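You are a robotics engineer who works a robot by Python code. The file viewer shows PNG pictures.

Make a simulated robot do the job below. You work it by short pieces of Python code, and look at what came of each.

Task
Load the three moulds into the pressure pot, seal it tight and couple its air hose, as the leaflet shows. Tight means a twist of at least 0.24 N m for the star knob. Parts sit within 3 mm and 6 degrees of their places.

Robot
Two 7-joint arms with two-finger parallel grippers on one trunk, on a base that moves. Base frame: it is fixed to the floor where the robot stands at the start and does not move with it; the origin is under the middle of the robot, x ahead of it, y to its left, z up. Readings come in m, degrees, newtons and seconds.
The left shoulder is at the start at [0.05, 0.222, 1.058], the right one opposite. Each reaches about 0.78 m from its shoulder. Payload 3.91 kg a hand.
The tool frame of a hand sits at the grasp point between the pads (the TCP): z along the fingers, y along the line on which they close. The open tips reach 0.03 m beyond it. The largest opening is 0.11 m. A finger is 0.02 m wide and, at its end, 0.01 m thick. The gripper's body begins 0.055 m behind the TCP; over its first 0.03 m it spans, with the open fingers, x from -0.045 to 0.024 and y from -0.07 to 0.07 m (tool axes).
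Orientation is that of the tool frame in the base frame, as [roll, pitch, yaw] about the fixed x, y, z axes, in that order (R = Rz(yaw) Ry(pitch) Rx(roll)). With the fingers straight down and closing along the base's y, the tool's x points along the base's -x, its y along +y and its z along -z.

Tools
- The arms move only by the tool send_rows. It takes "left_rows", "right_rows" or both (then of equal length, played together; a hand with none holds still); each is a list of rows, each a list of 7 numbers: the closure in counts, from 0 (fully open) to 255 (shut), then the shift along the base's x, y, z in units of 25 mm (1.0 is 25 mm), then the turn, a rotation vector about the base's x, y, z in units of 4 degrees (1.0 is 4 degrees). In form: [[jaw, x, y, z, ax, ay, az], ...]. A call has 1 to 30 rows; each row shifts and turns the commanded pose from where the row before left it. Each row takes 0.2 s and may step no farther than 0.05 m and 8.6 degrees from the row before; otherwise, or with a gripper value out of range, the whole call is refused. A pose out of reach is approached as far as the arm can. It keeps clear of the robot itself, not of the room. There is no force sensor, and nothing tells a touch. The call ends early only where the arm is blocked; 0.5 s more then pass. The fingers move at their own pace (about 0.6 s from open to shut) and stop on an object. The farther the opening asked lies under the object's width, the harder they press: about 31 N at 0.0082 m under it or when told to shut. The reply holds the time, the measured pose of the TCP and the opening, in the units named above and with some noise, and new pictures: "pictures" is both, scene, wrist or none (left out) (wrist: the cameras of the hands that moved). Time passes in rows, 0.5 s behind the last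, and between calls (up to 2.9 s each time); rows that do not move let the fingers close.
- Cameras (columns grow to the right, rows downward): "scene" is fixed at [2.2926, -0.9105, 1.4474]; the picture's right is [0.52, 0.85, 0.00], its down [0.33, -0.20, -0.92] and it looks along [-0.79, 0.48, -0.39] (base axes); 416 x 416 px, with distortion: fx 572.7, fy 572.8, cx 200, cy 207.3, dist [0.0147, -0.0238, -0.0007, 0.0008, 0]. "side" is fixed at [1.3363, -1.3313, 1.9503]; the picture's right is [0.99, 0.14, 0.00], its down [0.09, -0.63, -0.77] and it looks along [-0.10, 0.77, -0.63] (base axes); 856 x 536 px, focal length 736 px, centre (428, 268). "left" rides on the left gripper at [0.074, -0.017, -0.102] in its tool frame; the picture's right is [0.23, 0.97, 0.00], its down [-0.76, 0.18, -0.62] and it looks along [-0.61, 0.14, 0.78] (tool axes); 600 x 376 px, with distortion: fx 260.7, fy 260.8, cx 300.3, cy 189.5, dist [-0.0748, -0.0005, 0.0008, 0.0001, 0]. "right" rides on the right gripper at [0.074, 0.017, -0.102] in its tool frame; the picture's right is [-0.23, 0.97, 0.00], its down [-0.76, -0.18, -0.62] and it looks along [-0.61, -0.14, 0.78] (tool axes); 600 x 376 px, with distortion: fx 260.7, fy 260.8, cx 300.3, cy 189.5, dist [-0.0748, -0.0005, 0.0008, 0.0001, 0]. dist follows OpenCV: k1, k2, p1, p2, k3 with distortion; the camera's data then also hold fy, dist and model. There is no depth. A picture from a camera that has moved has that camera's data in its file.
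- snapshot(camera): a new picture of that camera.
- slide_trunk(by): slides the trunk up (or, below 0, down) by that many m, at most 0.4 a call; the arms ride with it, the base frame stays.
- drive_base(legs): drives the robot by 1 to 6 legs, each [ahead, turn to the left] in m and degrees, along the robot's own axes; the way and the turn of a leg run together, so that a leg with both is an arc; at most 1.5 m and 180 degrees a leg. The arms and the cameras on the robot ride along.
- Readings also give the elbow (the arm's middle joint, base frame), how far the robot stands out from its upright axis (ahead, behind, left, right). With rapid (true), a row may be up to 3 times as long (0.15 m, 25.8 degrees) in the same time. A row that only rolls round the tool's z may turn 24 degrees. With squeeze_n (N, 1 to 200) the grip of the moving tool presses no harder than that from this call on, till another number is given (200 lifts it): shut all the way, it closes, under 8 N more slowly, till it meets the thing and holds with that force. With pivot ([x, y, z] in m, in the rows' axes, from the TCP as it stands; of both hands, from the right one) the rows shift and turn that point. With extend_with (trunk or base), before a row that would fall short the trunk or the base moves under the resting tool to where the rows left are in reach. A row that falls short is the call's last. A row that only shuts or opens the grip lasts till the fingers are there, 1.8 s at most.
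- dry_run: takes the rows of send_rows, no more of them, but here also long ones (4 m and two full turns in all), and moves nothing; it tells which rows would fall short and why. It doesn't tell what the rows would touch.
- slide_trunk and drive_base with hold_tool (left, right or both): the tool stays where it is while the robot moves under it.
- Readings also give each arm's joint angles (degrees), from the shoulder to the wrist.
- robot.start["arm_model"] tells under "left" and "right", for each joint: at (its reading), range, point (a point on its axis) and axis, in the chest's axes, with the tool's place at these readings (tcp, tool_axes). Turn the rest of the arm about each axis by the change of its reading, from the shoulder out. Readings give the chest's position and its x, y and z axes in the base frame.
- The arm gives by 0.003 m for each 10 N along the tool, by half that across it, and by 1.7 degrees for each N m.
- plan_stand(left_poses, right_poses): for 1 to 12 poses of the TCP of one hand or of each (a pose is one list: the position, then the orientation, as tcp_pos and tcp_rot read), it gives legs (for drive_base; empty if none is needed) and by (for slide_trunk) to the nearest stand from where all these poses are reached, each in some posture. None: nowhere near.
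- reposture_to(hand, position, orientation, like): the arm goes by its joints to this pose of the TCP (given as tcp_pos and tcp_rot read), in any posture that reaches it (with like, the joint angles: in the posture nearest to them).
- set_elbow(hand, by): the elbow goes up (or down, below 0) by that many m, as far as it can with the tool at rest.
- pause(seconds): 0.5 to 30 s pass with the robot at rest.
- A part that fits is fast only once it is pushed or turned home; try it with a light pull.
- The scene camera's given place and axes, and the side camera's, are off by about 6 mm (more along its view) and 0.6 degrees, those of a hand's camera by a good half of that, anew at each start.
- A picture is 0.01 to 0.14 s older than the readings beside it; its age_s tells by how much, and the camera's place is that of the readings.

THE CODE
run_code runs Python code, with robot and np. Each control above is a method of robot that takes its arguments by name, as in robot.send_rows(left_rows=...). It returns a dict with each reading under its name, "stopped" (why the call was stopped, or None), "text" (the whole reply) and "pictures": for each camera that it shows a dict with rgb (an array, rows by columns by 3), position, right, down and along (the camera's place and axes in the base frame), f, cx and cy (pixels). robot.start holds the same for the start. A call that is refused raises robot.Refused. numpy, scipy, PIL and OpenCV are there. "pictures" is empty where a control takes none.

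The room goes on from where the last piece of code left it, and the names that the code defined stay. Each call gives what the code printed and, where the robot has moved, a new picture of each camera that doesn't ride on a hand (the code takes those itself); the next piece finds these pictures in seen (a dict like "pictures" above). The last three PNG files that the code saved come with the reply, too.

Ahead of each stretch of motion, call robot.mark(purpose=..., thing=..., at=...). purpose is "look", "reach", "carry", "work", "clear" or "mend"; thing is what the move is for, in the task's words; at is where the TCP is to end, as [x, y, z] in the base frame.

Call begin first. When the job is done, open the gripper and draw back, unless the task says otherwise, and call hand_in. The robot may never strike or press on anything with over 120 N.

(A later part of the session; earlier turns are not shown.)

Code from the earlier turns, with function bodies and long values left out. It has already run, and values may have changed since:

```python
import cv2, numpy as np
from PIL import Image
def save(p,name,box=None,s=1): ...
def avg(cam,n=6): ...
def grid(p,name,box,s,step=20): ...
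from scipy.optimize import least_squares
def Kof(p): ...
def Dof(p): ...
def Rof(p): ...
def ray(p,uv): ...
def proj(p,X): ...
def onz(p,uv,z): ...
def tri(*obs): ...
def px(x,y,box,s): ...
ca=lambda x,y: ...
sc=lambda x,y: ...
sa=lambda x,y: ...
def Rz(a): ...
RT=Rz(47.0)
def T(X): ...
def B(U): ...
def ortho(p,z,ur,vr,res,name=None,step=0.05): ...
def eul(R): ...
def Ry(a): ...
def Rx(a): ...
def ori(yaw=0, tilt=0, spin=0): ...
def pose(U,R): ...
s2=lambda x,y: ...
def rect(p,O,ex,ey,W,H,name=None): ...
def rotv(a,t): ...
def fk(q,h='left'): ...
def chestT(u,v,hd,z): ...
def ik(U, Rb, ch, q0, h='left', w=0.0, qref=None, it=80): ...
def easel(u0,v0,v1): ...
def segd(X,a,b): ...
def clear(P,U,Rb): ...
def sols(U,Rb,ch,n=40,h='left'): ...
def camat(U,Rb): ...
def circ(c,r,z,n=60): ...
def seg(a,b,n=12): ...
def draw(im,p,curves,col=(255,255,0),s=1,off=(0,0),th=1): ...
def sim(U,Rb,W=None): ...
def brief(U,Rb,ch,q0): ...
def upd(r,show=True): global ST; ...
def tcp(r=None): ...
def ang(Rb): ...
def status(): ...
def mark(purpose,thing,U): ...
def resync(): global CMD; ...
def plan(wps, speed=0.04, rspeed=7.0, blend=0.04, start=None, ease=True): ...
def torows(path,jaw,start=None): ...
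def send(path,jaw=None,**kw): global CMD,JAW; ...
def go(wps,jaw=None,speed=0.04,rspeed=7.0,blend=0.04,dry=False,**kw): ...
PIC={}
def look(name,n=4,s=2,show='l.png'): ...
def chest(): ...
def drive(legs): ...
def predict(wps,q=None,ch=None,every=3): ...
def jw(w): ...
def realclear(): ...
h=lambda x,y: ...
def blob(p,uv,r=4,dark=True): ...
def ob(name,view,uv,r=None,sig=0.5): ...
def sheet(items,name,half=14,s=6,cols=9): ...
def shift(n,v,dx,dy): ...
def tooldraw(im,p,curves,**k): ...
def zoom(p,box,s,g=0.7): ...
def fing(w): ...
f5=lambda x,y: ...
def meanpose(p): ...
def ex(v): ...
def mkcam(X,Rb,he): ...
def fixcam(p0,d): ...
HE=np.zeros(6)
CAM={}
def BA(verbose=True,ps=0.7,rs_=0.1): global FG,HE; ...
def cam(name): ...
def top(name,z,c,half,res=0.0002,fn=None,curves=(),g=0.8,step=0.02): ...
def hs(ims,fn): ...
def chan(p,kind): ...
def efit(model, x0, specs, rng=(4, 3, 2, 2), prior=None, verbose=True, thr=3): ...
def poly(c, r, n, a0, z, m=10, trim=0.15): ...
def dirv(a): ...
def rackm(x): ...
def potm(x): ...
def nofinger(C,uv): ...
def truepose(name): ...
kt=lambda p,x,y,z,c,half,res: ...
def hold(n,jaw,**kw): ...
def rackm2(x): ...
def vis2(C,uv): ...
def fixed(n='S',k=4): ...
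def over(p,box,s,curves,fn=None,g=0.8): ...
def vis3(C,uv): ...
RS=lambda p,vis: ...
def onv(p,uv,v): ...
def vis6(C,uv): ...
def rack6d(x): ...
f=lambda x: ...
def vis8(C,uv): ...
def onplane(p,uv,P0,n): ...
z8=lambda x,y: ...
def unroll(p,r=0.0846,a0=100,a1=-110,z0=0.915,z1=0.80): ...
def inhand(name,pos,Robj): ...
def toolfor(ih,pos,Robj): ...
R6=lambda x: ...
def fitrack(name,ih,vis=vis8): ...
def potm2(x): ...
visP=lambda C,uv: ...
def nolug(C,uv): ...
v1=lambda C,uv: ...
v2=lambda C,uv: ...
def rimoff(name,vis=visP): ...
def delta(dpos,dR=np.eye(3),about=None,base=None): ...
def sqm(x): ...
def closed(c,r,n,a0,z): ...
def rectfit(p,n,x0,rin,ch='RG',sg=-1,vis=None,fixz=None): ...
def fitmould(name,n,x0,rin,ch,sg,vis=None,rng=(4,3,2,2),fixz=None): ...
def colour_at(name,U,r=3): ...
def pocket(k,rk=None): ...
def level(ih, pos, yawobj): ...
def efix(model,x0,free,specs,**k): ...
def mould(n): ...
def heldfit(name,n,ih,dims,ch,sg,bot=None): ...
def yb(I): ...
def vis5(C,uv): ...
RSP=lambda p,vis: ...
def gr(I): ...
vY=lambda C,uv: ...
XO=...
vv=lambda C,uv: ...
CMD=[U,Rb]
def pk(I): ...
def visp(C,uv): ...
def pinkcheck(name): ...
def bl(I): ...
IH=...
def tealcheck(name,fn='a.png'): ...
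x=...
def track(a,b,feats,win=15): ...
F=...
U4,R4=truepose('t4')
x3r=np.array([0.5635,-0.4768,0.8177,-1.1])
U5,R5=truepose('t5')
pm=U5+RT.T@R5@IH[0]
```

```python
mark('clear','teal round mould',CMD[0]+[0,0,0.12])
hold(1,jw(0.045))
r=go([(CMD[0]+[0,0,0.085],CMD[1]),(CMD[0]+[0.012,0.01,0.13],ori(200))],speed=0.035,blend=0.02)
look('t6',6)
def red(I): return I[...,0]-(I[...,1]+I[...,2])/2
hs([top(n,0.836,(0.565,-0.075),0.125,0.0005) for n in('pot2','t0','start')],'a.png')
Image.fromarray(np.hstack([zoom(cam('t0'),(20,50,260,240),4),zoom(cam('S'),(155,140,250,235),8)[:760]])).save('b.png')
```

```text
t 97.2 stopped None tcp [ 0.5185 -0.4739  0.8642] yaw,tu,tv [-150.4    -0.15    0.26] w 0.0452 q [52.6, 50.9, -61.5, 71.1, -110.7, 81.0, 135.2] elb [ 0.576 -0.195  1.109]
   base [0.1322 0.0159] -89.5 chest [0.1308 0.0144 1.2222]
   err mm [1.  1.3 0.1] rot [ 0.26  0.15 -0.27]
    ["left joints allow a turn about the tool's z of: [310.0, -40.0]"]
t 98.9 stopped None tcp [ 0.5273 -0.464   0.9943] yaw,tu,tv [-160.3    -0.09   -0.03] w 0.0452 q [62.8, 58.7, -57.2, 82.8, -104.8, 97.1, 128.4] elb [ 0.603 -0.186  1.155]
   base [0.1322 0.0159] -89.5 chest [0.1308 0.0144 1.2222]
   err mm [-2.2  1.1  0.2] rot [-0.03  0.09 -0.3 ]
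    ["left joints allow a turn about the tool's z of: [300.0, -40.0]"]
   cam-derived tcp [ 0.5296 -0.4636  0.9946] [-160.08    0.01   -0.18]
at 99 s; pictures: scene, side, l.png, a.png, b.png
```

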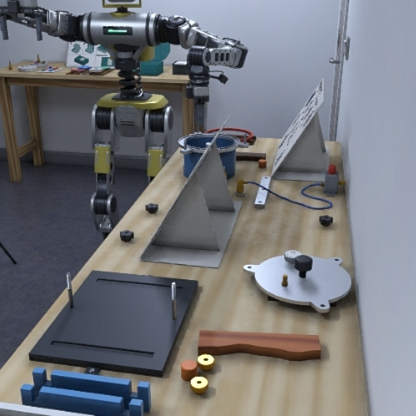

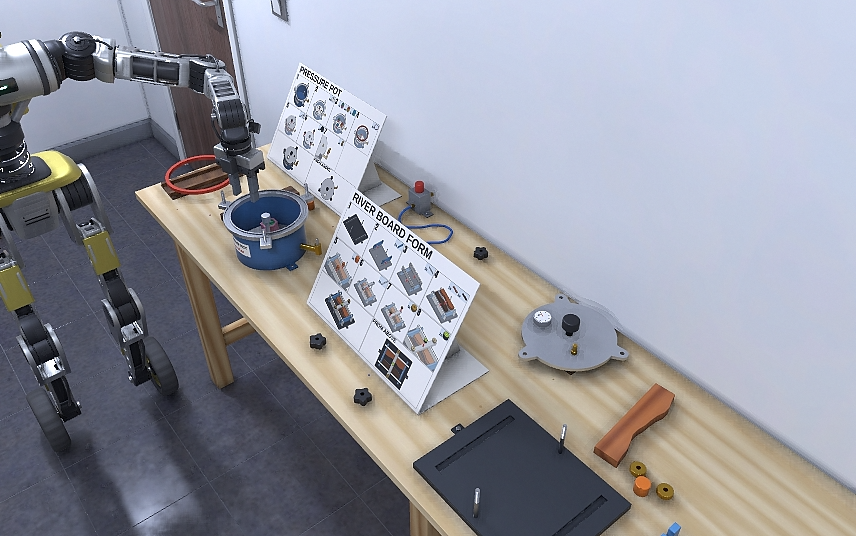

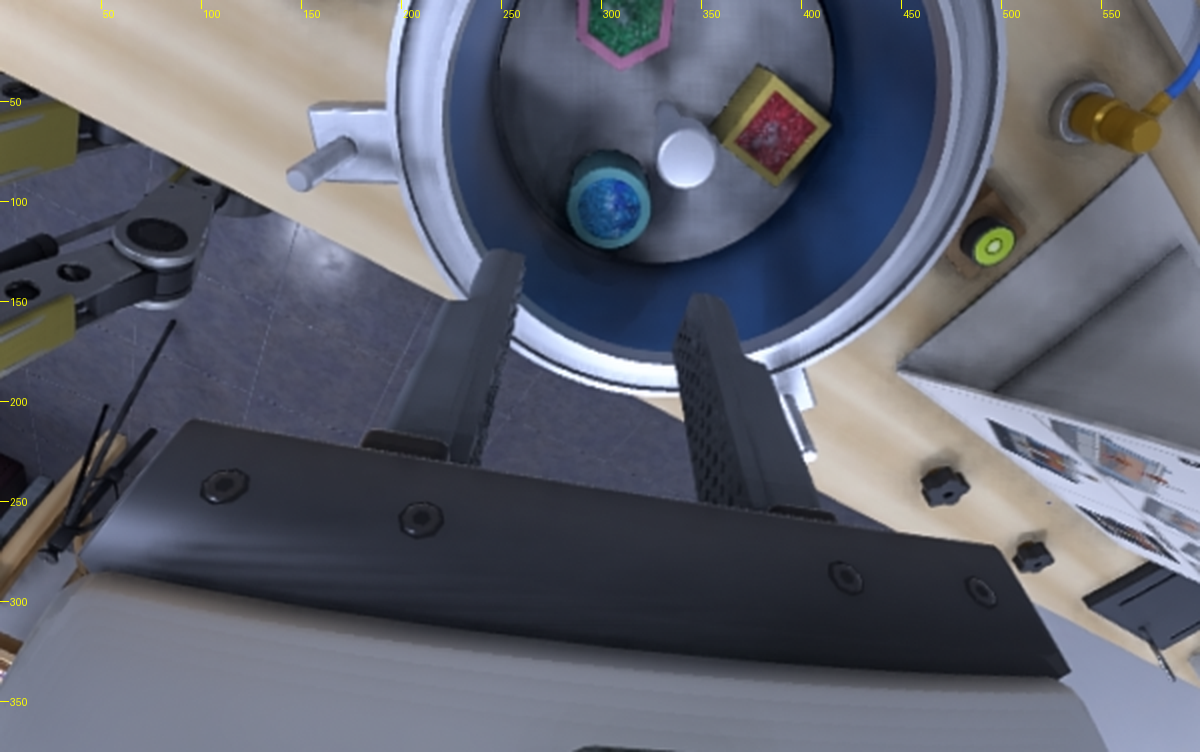

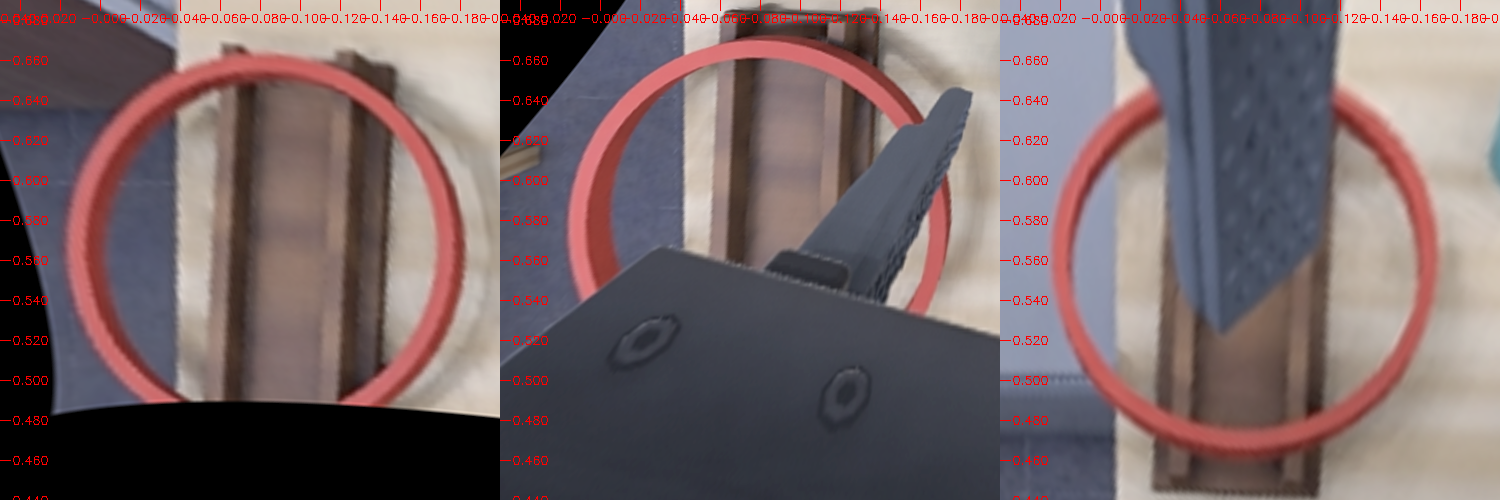

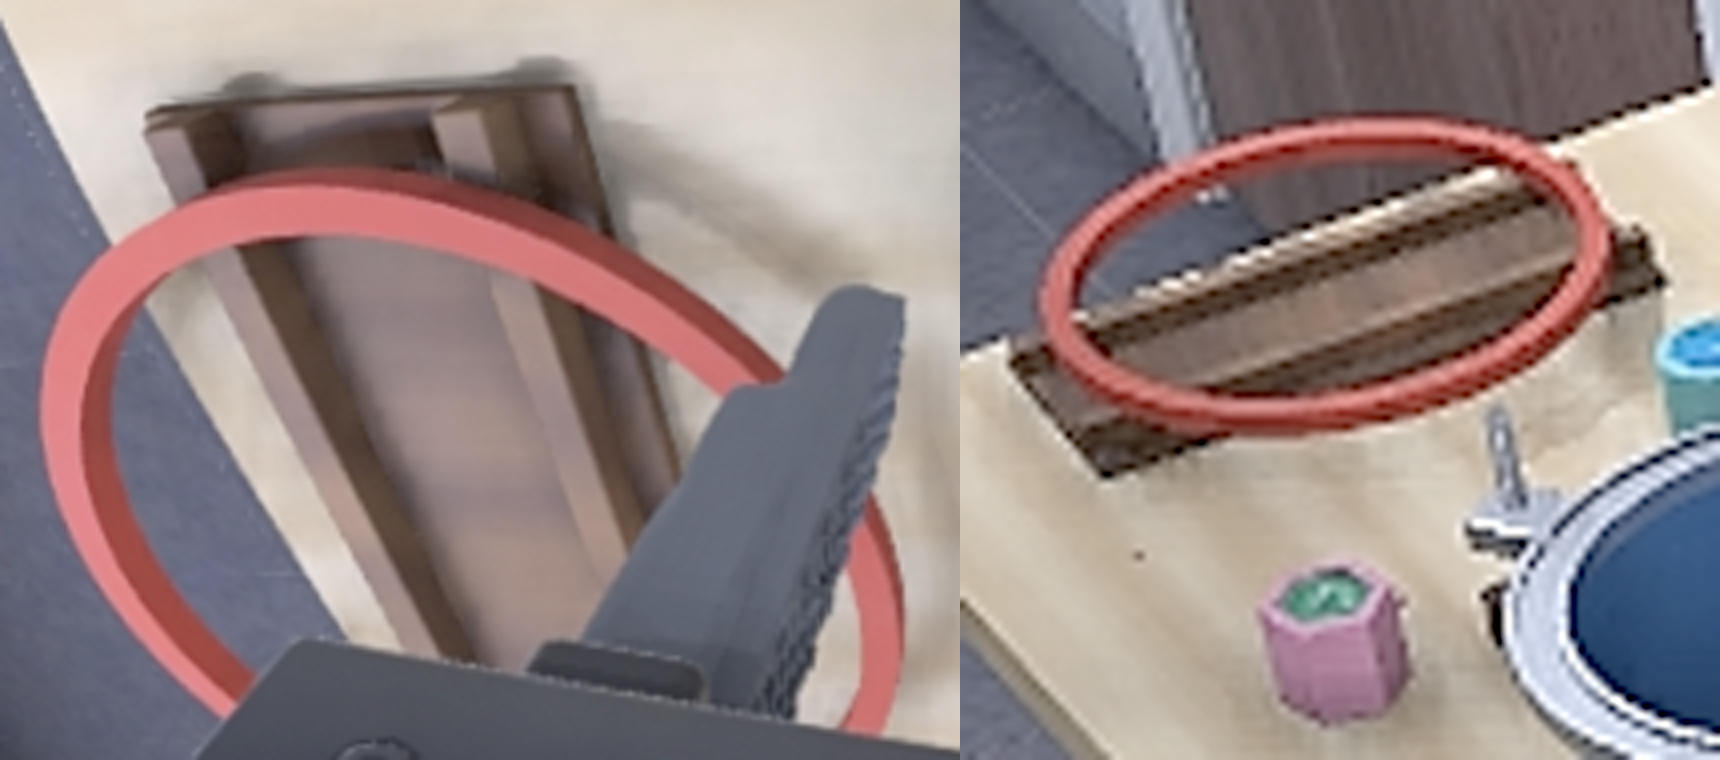

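```python
def ringm(x): # cx,cy,ztop,Ro,Ri,h
    return {'to':circ(x[:2],x[3],x[2],120),'ti':circ(x[:2],x[4],x[2],120),'bo':circ(x[:2],x[3],x[2]-x[5],120),'bi':circ(x[:2],x[4],x[2]-x[5],120)}
def facing(p,sgn,extra=None,cen=None):
    c=T(p['position'])
    def f(C,uv):
        n=C[:,:2]-(C[:-1,:2].mean(0)); n/=np.linalg.norm(n,axis=1)[:,None]; d=c[:2]-C[:,:2]; s=(n*d).sum(1)/np.linalg.norm(c-C,axis=1)
        return (s*sgn>0.03)&(extra(C,uv) if extra else True)
    return f
def ringspecs(p,extra=None):
    return [(p,'to',red,-1,facing(p,-1,extra)),(p,'bo',red,-1,facing(p,1,extra)),(p,'ti',red,1,facing(p,1,extra)),(p,'bi',red,1,facing(p,-1,extra))]
def maskof(name):
    c=mkcam(np.zeros(3),np.eye(3),HE); w=PIC[name]['w']/2; M=np.zeros((376,600),np.uint8)
    cv2.fillPoly(M,[np.array([(0,376),(0,330),(36,276),(92,206),(500,270),(537,335),(560,376)],np.int32)],1)
    for sg in(-1,1):
        for y1,z0,z1 in((0.011,-0.045,0.03),(0.0175,-0.05,0.002)):
            uv=proj(c,[(x,sg*(w+y),z) for x in(-0.01,0.01) for y in(0,y1) for z in(z0,z1)]); cv2.fillConvexPoly(M,cv2.convexHull(uv.astype(np.int32)),1)
    M=cv2.dilate(M,np.ones((7,7),np.uint8)); return lambda C,uv:M[np.clip(uv[:,1].astype(int),0,375),np.clip(uv[:,0].astype(int),0,599)]==0
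v='t0'; ob('sp2',v,h(642,446),r=4); ob('sp3',v,h(943,14),r=5); ob('sp3','pot2',h(777,277)); ob('sp3','rack6',h(831,306),r=3); ob('sp3','p0',h(272,306),r=3)
v='t6'; ob('s2',v,h(298,179),sig=0.6); ob('kA',v,h(949,490),r=2.5); ob('s1',v,h(811,456),sig=0.8)
BA(False)
sp=[]
for n in('pot2','t0','start','rack12','p0','pot1'): sp+=ringspecs(cam(n),maskof(n) if n!='start' else nofinger)
sp+=ringspecs(cam('S'))
XG=efit(ringm,[0.568,-0.074,0.828,0.0975,0.0885,0.008],sp,rng=(8,5,3,2,2),thr=8)
hs([over(cam('t0'),(20,50,260,240),4,ringm(XG).values()),over(cam('pot2'),(470,0,600,127),6,ringm(XG).values())[:760]],'a.png')
# groove profile: radial strips at the rim's height from several views
def strip(name,a,z,half=3):
    p=cam(name); rr=np.linspace(0.078,0.108,900); aa=np.radians(np.linspace(a-half,a+half,60)); Rr,A=np.meshgrid(rr,aa)
    uv=proj(p,B(np.c_[XO[0]+Rr.ravel()*np.cos(A.ravel()),XO[1]+Rr.ravel()*np.sin(A.ravel()),np.full(Rr.size,z)])).reshape(60,900,2).astype(np.float32)
    im=cv2.remap(p['rgb'],uv[...,0],uv[...,1],cv2.INTER_CUBIC); c=T(p['position']); s=(0.094-(c[:2]-XO[:2])@dirv(a))/(c[2]-z)
    for r_ in range(80,108,2): x=int((r_/1000-0.078)/0.03*900); cv2.line(im,(x,0),(x,6),(255,0,0),1); cv2.putText(im,str(r_),(x-8,18),0,0.35,(255,0,0),1)
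    cv2.putText(im,'%s %d slope %.2f'%(name,a,s),(2,55),0,0.45,(255,255,0),1); return im
Image.fromarray(np.vstack([strip(n,a,XO[2]) for n,a in(('rack8',-100),('rack8',70),('rack9',-100),('rack9',80),('rack12',-25),('rack12',90),('pot1',180),('pot1',-20),('p3',20),('t3',100),('y5',-170),('p0',75),('t6',90))])).save('b.png')
```

```text
he [-1.8   0.52  3.96  0.27  0.04 -0.23] sd [0.41 0.22 0.87 0.05 0.08 0.05] fg [ 9.49  0.85 29.67] rms 0.48
fit [ 0.5696 -0.0722  0.8283  0.098   0.0898  0.0104] n [58, 34, 38, 56, 30, 31, 29, 30, 43, 49, 49, 39, 15, 33, 31, 17, 1, 29, 31, 3, 12, 38, 34, 13, 61, 56, 57, 60] med 0.25
at 99 s; pictures: a.png, b.png
```

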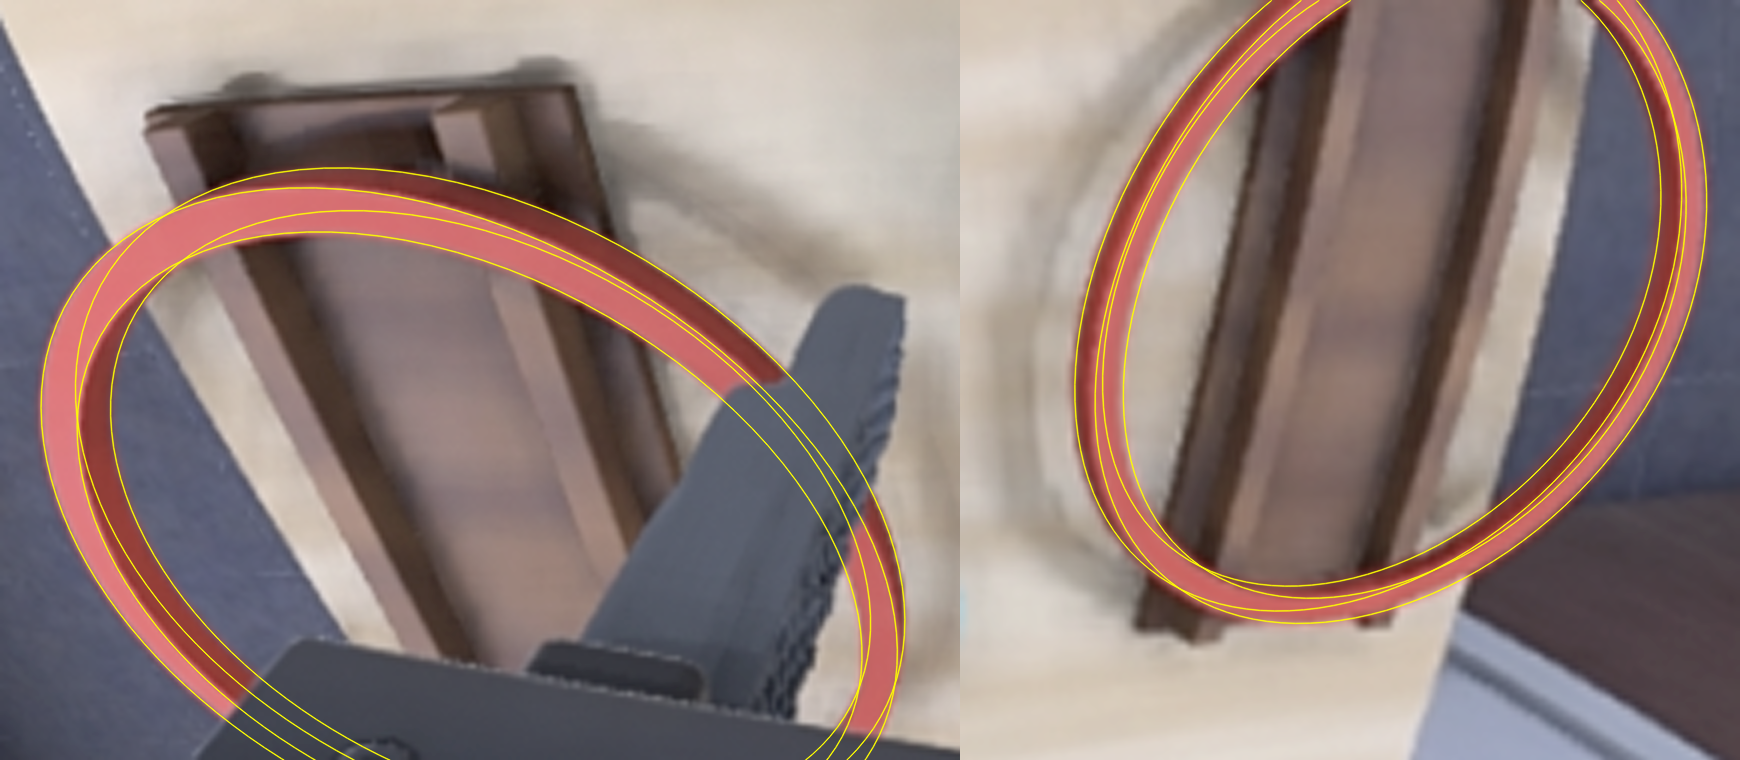

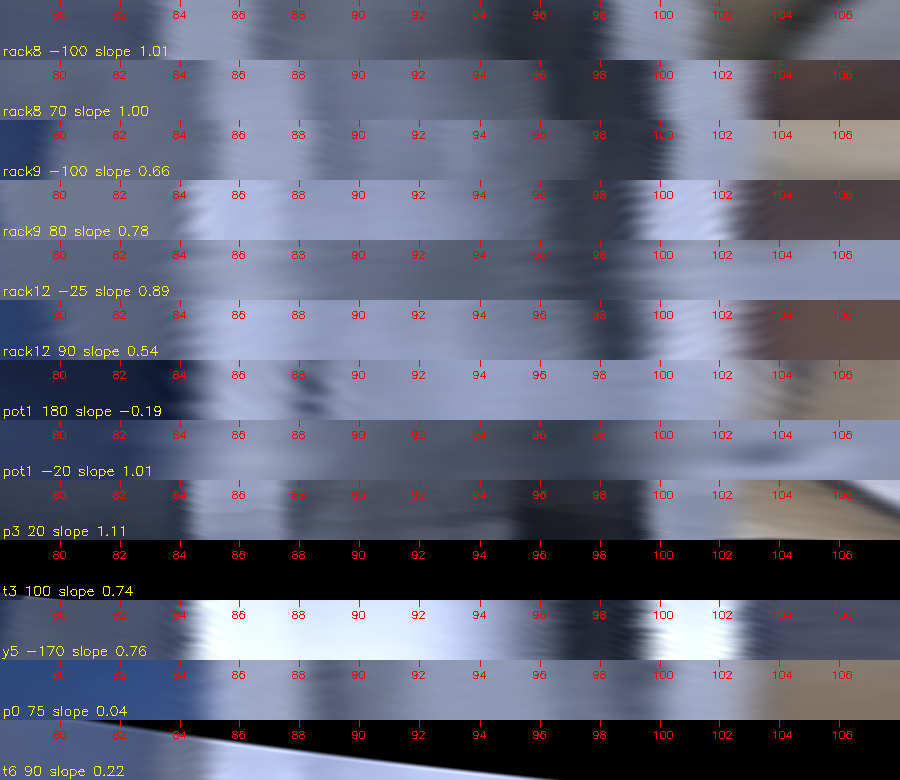

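```python
XO=efit(potm2,XO,[(cam('pot1'),'o','BR',-1,v1),(cam('pot2'),'o','BR',-1,v1),(cam('rack6'),'o','BR',-1,v2),(cam('rack12'),'o','BR',-1,v1),(cam('y9'),'o','BR',-1,lambda C,uv:v2(C,uv)&(uv[:,0]>115)),(cam('p0'),'o','BR',-1,v1),(cam('t6'),'o','BR',-1,lambda C,uv:v2(C,uv)&(uv[:,1]<150)),(cam('rack12'),'b','BR',-1,nofinger)])
th=-15; G=np.r_[XG[:2]+0.094*dirv(th),XG[2]-0.0055+0.03]; print(G)
mark('reach','gasket ring',G)
r=go([((0.56,-0.39,1.0),ori(175)),(G+[0,0,0.11],ori(th+95)),(G+[0,0,0.035],ori(th+90))],jaw=jw(0.034),rspeed=8.2,blend=0.05)
if r:
    look('g0',5); xg=efix(ringm,XG,(0,1,2),ringspecs(cam('g0'),maskof('g0')),thr=8); print(truepose('g0')[0])
```

```text
fit [ 0.5651 -0.4773  0.9118  0.1029  0.9019] n [122, 161, 69, 71, 36, 44, 47, 131] med 0.25
[ 0.6604 -0.0965  0.8528]
t 103.0 stopped None tcp [ 0.6588 -0.0955  0.8878] yaw,tu,tv [75.4   0.37  0.21] w 0.0343 q [50.5, 121.0, -104.0, 116.5, -92.7, 38.3, -21.1] elb [0.618 0.081 1.305]
   base [0.1322 0.0159] -89.5 chest [0.1308 0.0144 1.2224]
   err mm [-1.6  1.1  0. ] rot [ 0.21 -0.37  0.4 ]
    ["left joints allow a turn about the tool's z of: [150.0, -190.0]"]
   cam-derived tcp [ 0.6605 -0.0959  0.8888] [75.31  0.12  0.19]
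fit [ 0.5697 -0.0719  0.8283] n [72, 18, 29, 69] med 0.25
[ 0.6596 -0.0957  0.8883]
at 103 s; pictures: scene, side, l.png
```

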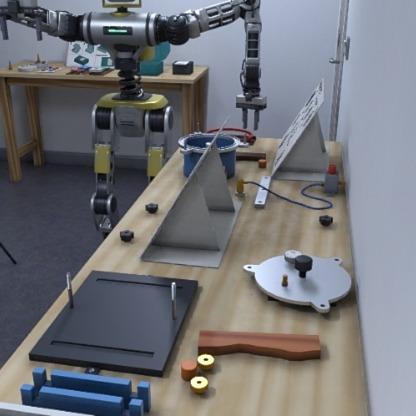

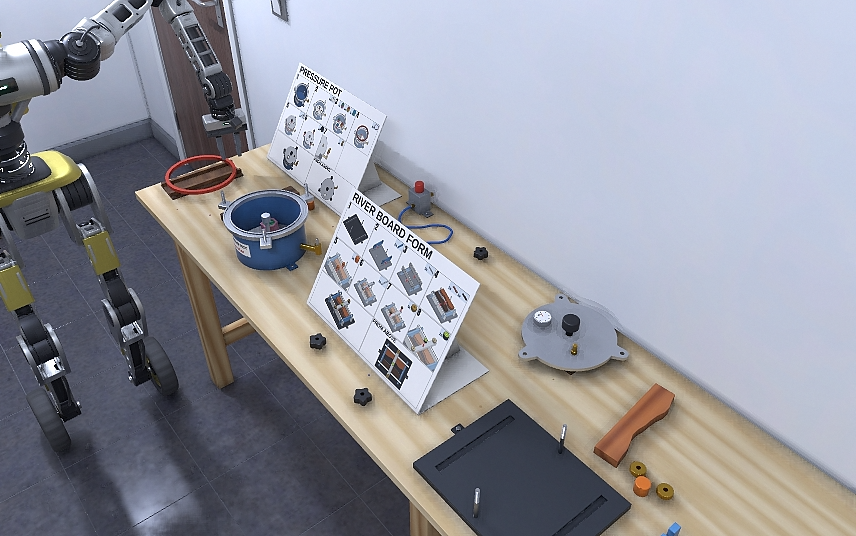

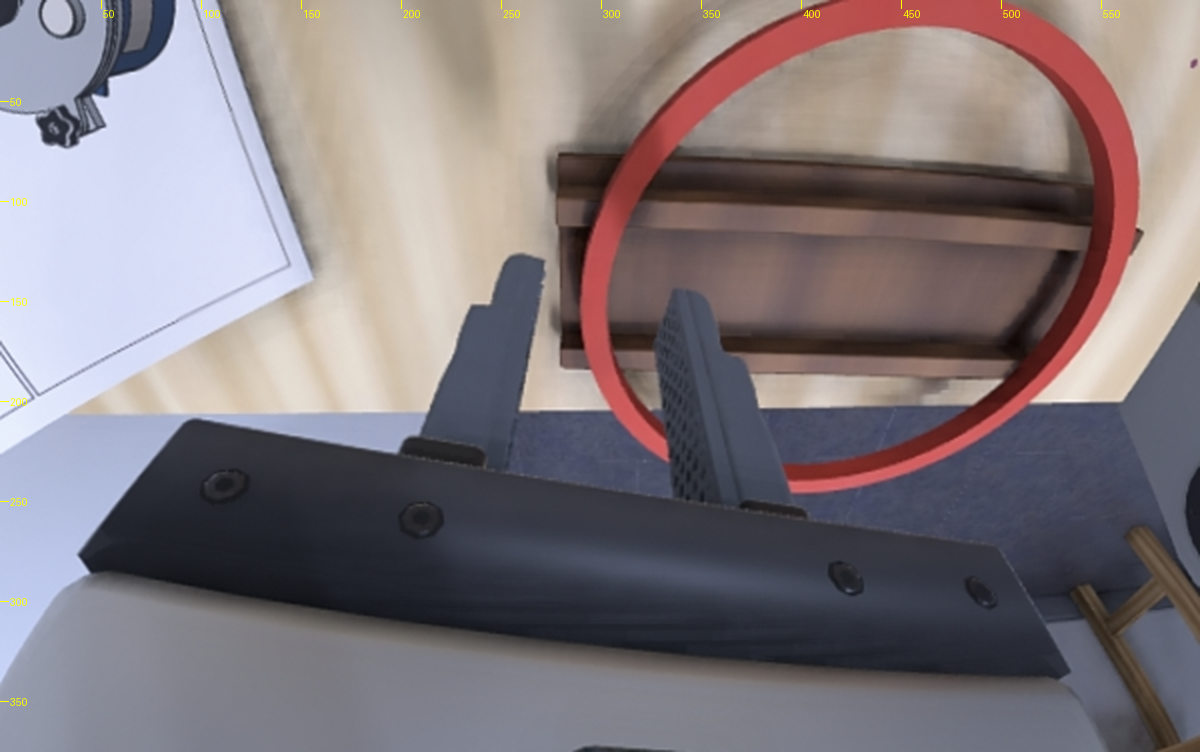

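```python
U,Rb=truepose('g0'); Gt=np.r_[xg[:2]+0.0937*dirv(th),xg[2]-0.0057+0.03]; G=CMD[0]+Gt-U
r=go([(G,ori(th+90-0.3))],jaw=jw(0.024),speed=0.016)
look('g1',3,show=None); xg1=efix(ringm,xg,(0,1,2),ringspecs(cam('g1'),maskof('g1')),thr=8); U,Rb=truepose('g1'); rel=(RT.T@Rb).T@(xg1[:3]-U); print('ring centre in tool',rel*1000)
def ring6(x):
    d=ringm([0,0,0,*XG[3:]]); R=Rx(x[3])@Ry(x[4]); return {k:c@R.T+x[:3] for k,c in d.items()}
def fitring(name,ih):
    p=cam(name); U,Rb=truepose(name); Rt=RT.T@Rb; n=(Rt@ih[1])[:,2]
    x=efit(ring6,[*(U+Rt@ih[0]),np.degrees(-np.arcsin(n[1])),np.degrees(np.arcsin(n[0]))],ringspecs(p,maskof(name)),rng=(10,6,4,2,2),thr=8)
    over(p,(0,0,600,280),2.4,ring6(x).values(),'a.png'); return x,inhand(name,x[:3],Rx(x[3])@Ry(x[4]))
if abs(rel[1]-0.0938)<0.004 and abs(rel[0])<0.005:
    mark('carry','gasket ring',(0.6315,-0.411,0.942))
    r=hold(1,255)
    IH=inhand('g1',xg1[:3],np.eye(3))
    if 0.004<r['left_grip_width']<0.011:
        r=go([(G+[0,0,0.06],CMD[1])],speed=0.022); look('g2',4,show=None); x,IH2=fitring('g2',IH); print(IH2[0]*1000)
```

```text
t 104.2 stopped None tcp [ 0.6592 -0.0964  0.8546] yaw,tu,tv [74.9   0.15  0.17] w 0.0241 q [49.8, 114.9, -108.6, 112.6, -96.3, 32.9, -17.5] elb [0.633 0.055 1.29 ]
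   base [0.1322 0.0159] -89.5 chest [0.1308 0.0144 1.2224]
   err mm [-1.7  0.6  2.5] rot [ 0.17 -0.15  0.2 ]
    ["left joints allow a turn about the tool's z of: [150.0, -190.0]"]
   cam-derived tcp [ 0.6596 -0.0959  0.8526] [74.92  0.07  0.17]
fit [ 0.5695 -0.0717  0.8286] n [41, 21, 29, 51] med 0.24
ring centre in tool [-0.1149 93.2321 24.9391]
t 104.7 stopped None tcp [ 0.6593 -0.0965  0.8546] yaw,tu,tv [74.9   0.15  0.17] w 0.0086 q [49.8, 114.9, -108.6, 112.6, -96.3, 32.9, -17.5] elb [0.633 0.055 1.29 ]
   base [0.1322 0.0159] -89.5 chest [0.1308 0.0143 1.2224]
   err mm [-1.6  0.5  2.5] rot [ 0.17 -0.15  0.2 ]
    ["left joints allow a turn about the tool's z of: [150.0, -190.0]"]
t 106.1 stopped None tcp [ 0.6602 -0.0952  0.9123] yaw,tu,tv [74.8   0.27  0.24] w 0.0086 q [50.4, 124.9, -100.3, 118.7, -90.0, 41.7, -23.9] elb [0.61  0.092 1.316]
   base [0.1322 0.0159] -89.5 chest [0.1308 0.0144 1.2225]
   err mm [-0.7  1.8  0.2] rot [ 0.24 -0.27  0.1 ]
    ["left joints allow a turn about the tool's z of: [140.0, -190.0]"]
   cam-derived tcp [ 0.6607 -0.0951  0.9116] [74.93  0.18  0.25]
fit [ 0.5712 -0.0696  0.8875 -0.2213 -0.336 ] n [33, 18, 23, 50] med 0.12
[-1.2901 92.8685 24.228 ]
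at 106 s; pictures: scene, side, a.png
```

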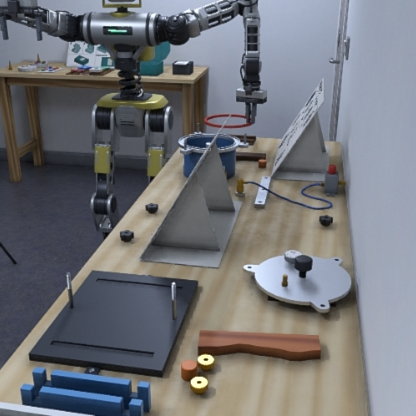

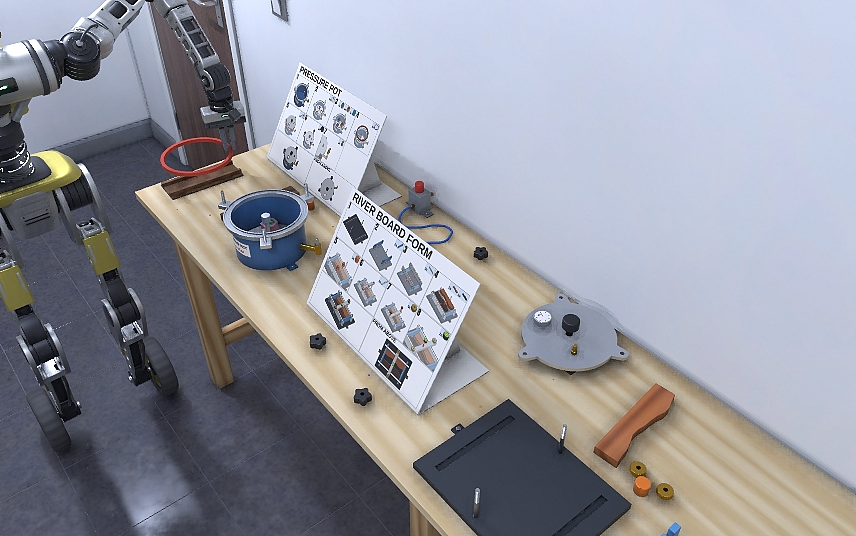

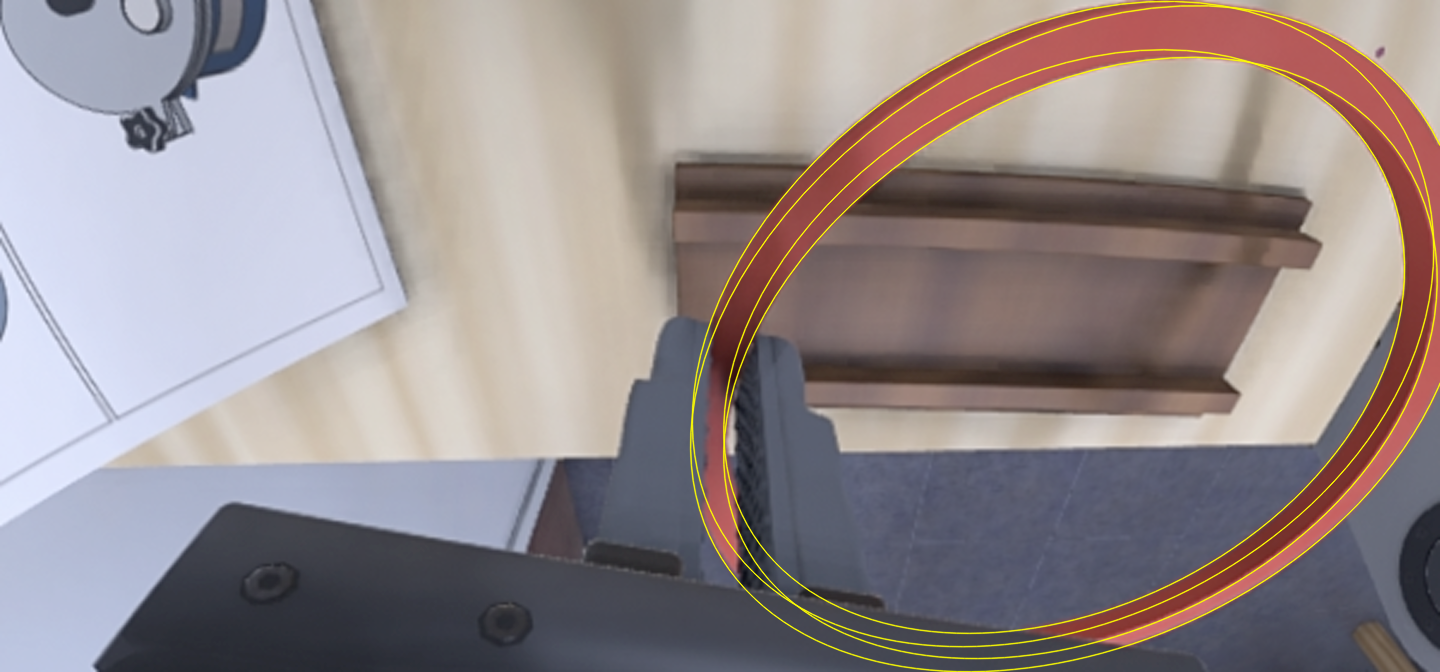

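```python
IH=IH2
yaw=135; Rt=RT.T@ori(yaw); tgU=np.array([XO[0],XO[1],XO[2]+0.017])-Rt@IH[0]; print(tgU)
mark('carry','gasket ring',tgU-[0,0,0.011])
r=go([((0.655,-0.13,1.0),ori(82)),((0.64,-0.33,1.02),ori(122)),((tgU[0],tgU[1],1.01),ori(yaw)),(tgU,ori(yaw))],blend=0.03,speed=0.032,rspeed=6)
if r:
    look('g3',5,show='l.png'); x,IH=fitring('g3',IH); print(IH[0]*1000)
    mk=maskof('g3'); p=cam('g3')
    def notring(C,uv):
        I=red(PIC['g3']['rgb'].astype(float))>45; I=cv2.dilate(I.astype(np.uint8),np.ones((7,7),np.uint8)); return mk(C,uv)&(I[np.clip(uv[:,1].astype(int),0,375),np.clip(uv[:,0].astype(int),0,599)]==0)
    f=lambda y:potm2([XO[0]+y[0],XO[1]+y[1],XO[2]+y[2],XO[3],XO[4]+y[2]])
    d=efit(f,[0,0,0],[(p,'o','BR',-1,lambda C,uv:notring(C,uv)&nolug(C,uv)),(p,'b','BR',-1,facing(p,-1,notring))],prior=lambda y:y[2]/0.001,rng=(3,2,2))
    print('ring-pot',(x[:3]-XO[:3]-d)*1000); over(p,(0,0,600,280),2.4,f(d).values(),'b.png')
```

```text
[ 0.6317 -0.4125  0.953 ]
t 109.7 stopped None tcp [ 0.6314 -0.412   0.9534] yaw,tu,tv [135.    -0.21   0.07] w 0.0086 q [47.8, 70.4, -48.8, 79.4, -102.8, 88.5, 48.8] elb [ 0.631 -0.122  1.156]
   base [0.1322 0.0159] -89.5 chest [0.1321 0.0139 1.2226]
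   err mm [-0.3  0.6  0.4] rot [0.07 0.21 0.  ]
    ["left joints allow a turn about the tool's z of: [220.0, -120.0]"]
   cam-derived tcp [ 0.6301 -0.4124  0.9532] [135.19  -0.29   0.03]
fit [ 0.5639 -0.4769  0.9291  0.0555 -0.2304] n [33, 20, 24, 50] med 0.13
[-1.5459 92.9125 24.489 ]
fit [-0.0005 -0.0002  0.0004] n [20, 105] med 0.13
ring-pot [-0.6257  0.5947 16.8754]
at 110 s; pictures: scene, side, l.png, a.png, b.png
```

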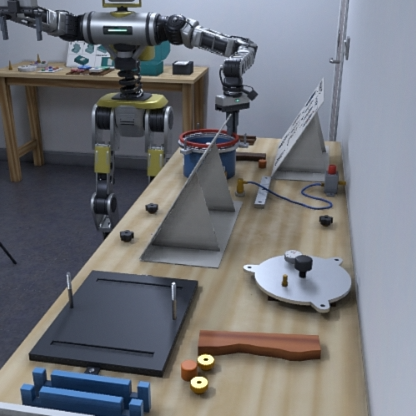

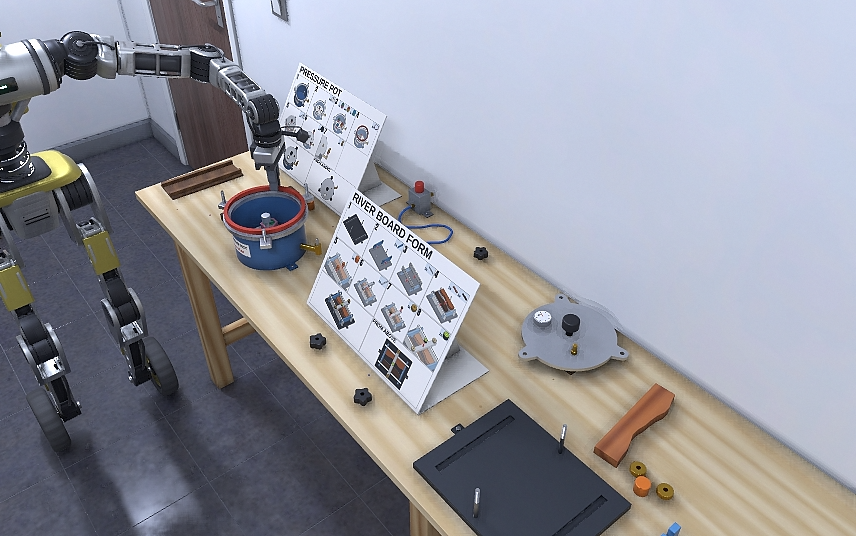

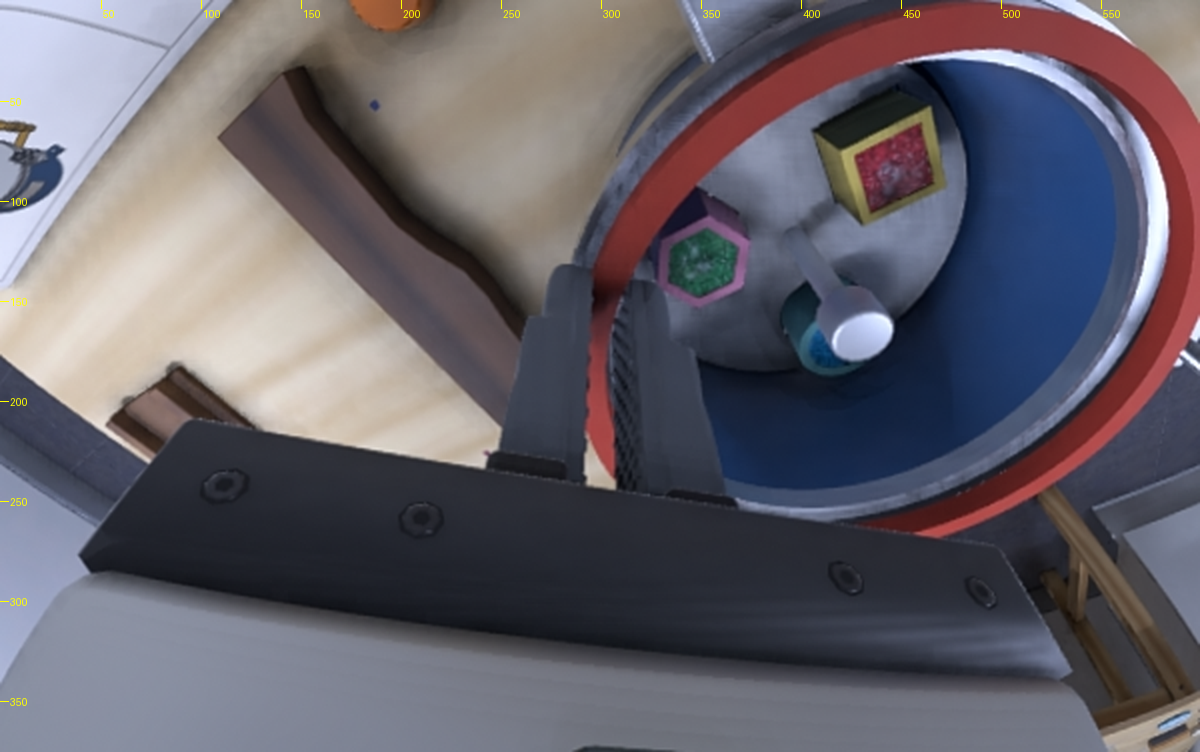

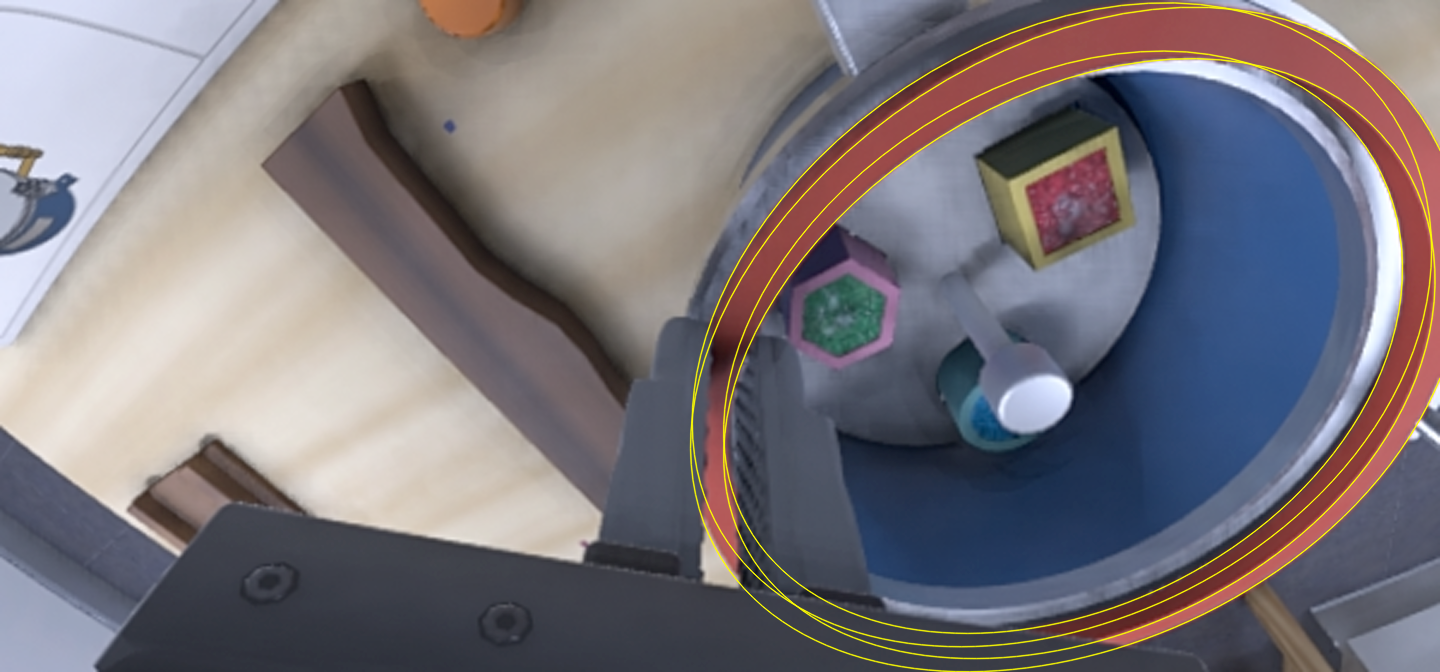

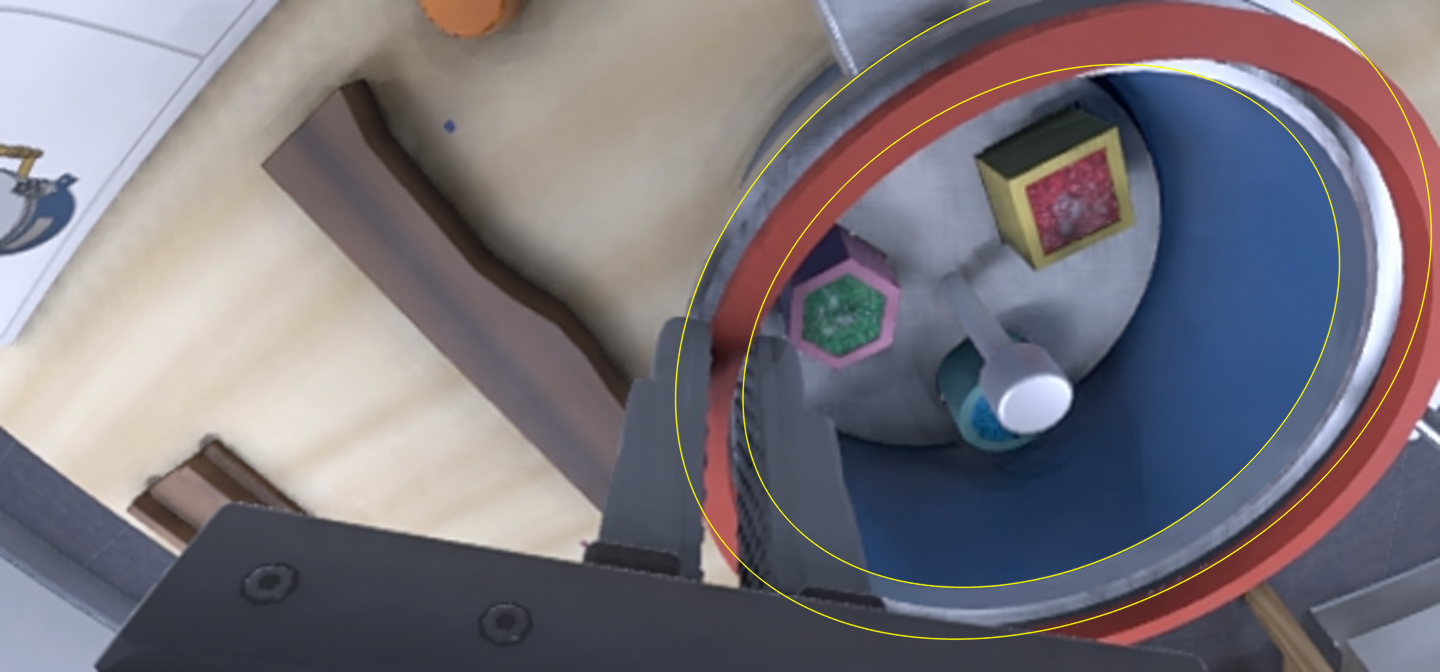

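```python
w=delta((0.0006,-0.0006,-0.004)); r=go([w,(w[0]+[0,0,-0.0066],w[1])],speed=0.005,blend=0.001)
def ringcheck(name):
    global notring
    x,ih=fitring(name,IH); mk=maskof(name); p=cam(name)
    I=cv2.dilate((red(PIC[name]['rgb'].astype(float))>45).astype(np.uint8),np.ones((7,7),np.uint8))
    nr=lambda C,uv:mk(C,uv)&(I[np.clip(uv[:,1].astype(int),0,375),np.clip(uv[:,0].astype(int),0,599)]==0)
    d=efit(f,[0,0,0],[(p,'o','BR',-1,lambda C,uv:nr(C,uv)&nolug(C,uv)),(p,'b','BR',-1,facing(p,-1,nr))],prior=lambda y:y[2]/0.001,rng=(3,2,2))
    rel=(x[:3]-XO[:3]-d)*1000; print('ring-pot',rel,'tilt',x[3:]); return rel,x
look('g4',4,show=None); rel,x=ringcheck('g4')
if np.abs(rel[:2]).max()<1.6 and rel[2]<7.6 and np.abs(x[3:]).max()<0.8:
    mark('clear','gasket ring',CMD[0]+[0,0,0.1]); hold(1,jw(0.022)); look('g5',4,show=None); ringcheck('g5')
```

```text
t 110.9 stopped None tcp [ 0.6302 -0.4126  0.9431] yaw,tu,tv [134.9   -0.21   0.07] w 0.0086 q [47.1, 69.8, -49.1, 78.6, -103.2, 87.2, 48.5] elb [ 0.632 -0.125  1.152]
   base [0.1322 0.0159] -89.5 chest [0.132  0.014  1.2226]
   err mm [-2.1  0.6  0.7] rot [ 0.07  0.21 -0.1 ]
    ["left joints allow a turn about the tool's z of: [220.0, -120.0]"]
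   cam-derived tcp [ 0.6323 -0.413   0.944 ] [135.17  -0.21   0.12]
fit [ 0.5641 -0.4777  0.9189 -0.2468  0.0146] n [33, 0, 24, 41] med 0.21
fit [-0.0002 -0.0002 -0.0001] n [24, 88] med 0.12
ring-pot [-0.7931 -0.1853  7.186 ] tilt [-0.2468  0.0146]
t 111.5 stopped None tcp [ 0.6301 -0.4128  0.9428] yaw,tu,tv [134.9   -0.21   0.07] w 0.0218 q [47.1, 69.7, -49.1, 78.5, -103.2, 87.2, 48.5] elb [ 0.632 -0.125  1.152]
   base [0.1322 0.0159] -89.5 chest [0.132  0.014  1.2226]
   err mm [-2.2  0.4  0.4] rot [ 0.07  0.21 -0.1 ]
    ["left joints allow a turn about the tool's z of: [220.0, -120.0]"]
   cam-derived tcp [ 0.6322 -0.4131  0.9438] [135.17  -0.21   0.13]
fit [ 0.5642 -0.4777  0.9187  0.0603 -0.164 ] n [41, 4, 31, 27] med 0.23
fit [-0.0001 -0.0001  0.0001] n [35, 92] med 0.13
ring-pot [-0.7848 -0.3357  6.797 ] tilt [ 0.0603 -0.164 ]
at 112 s; pictures: scene, side, a.png
```

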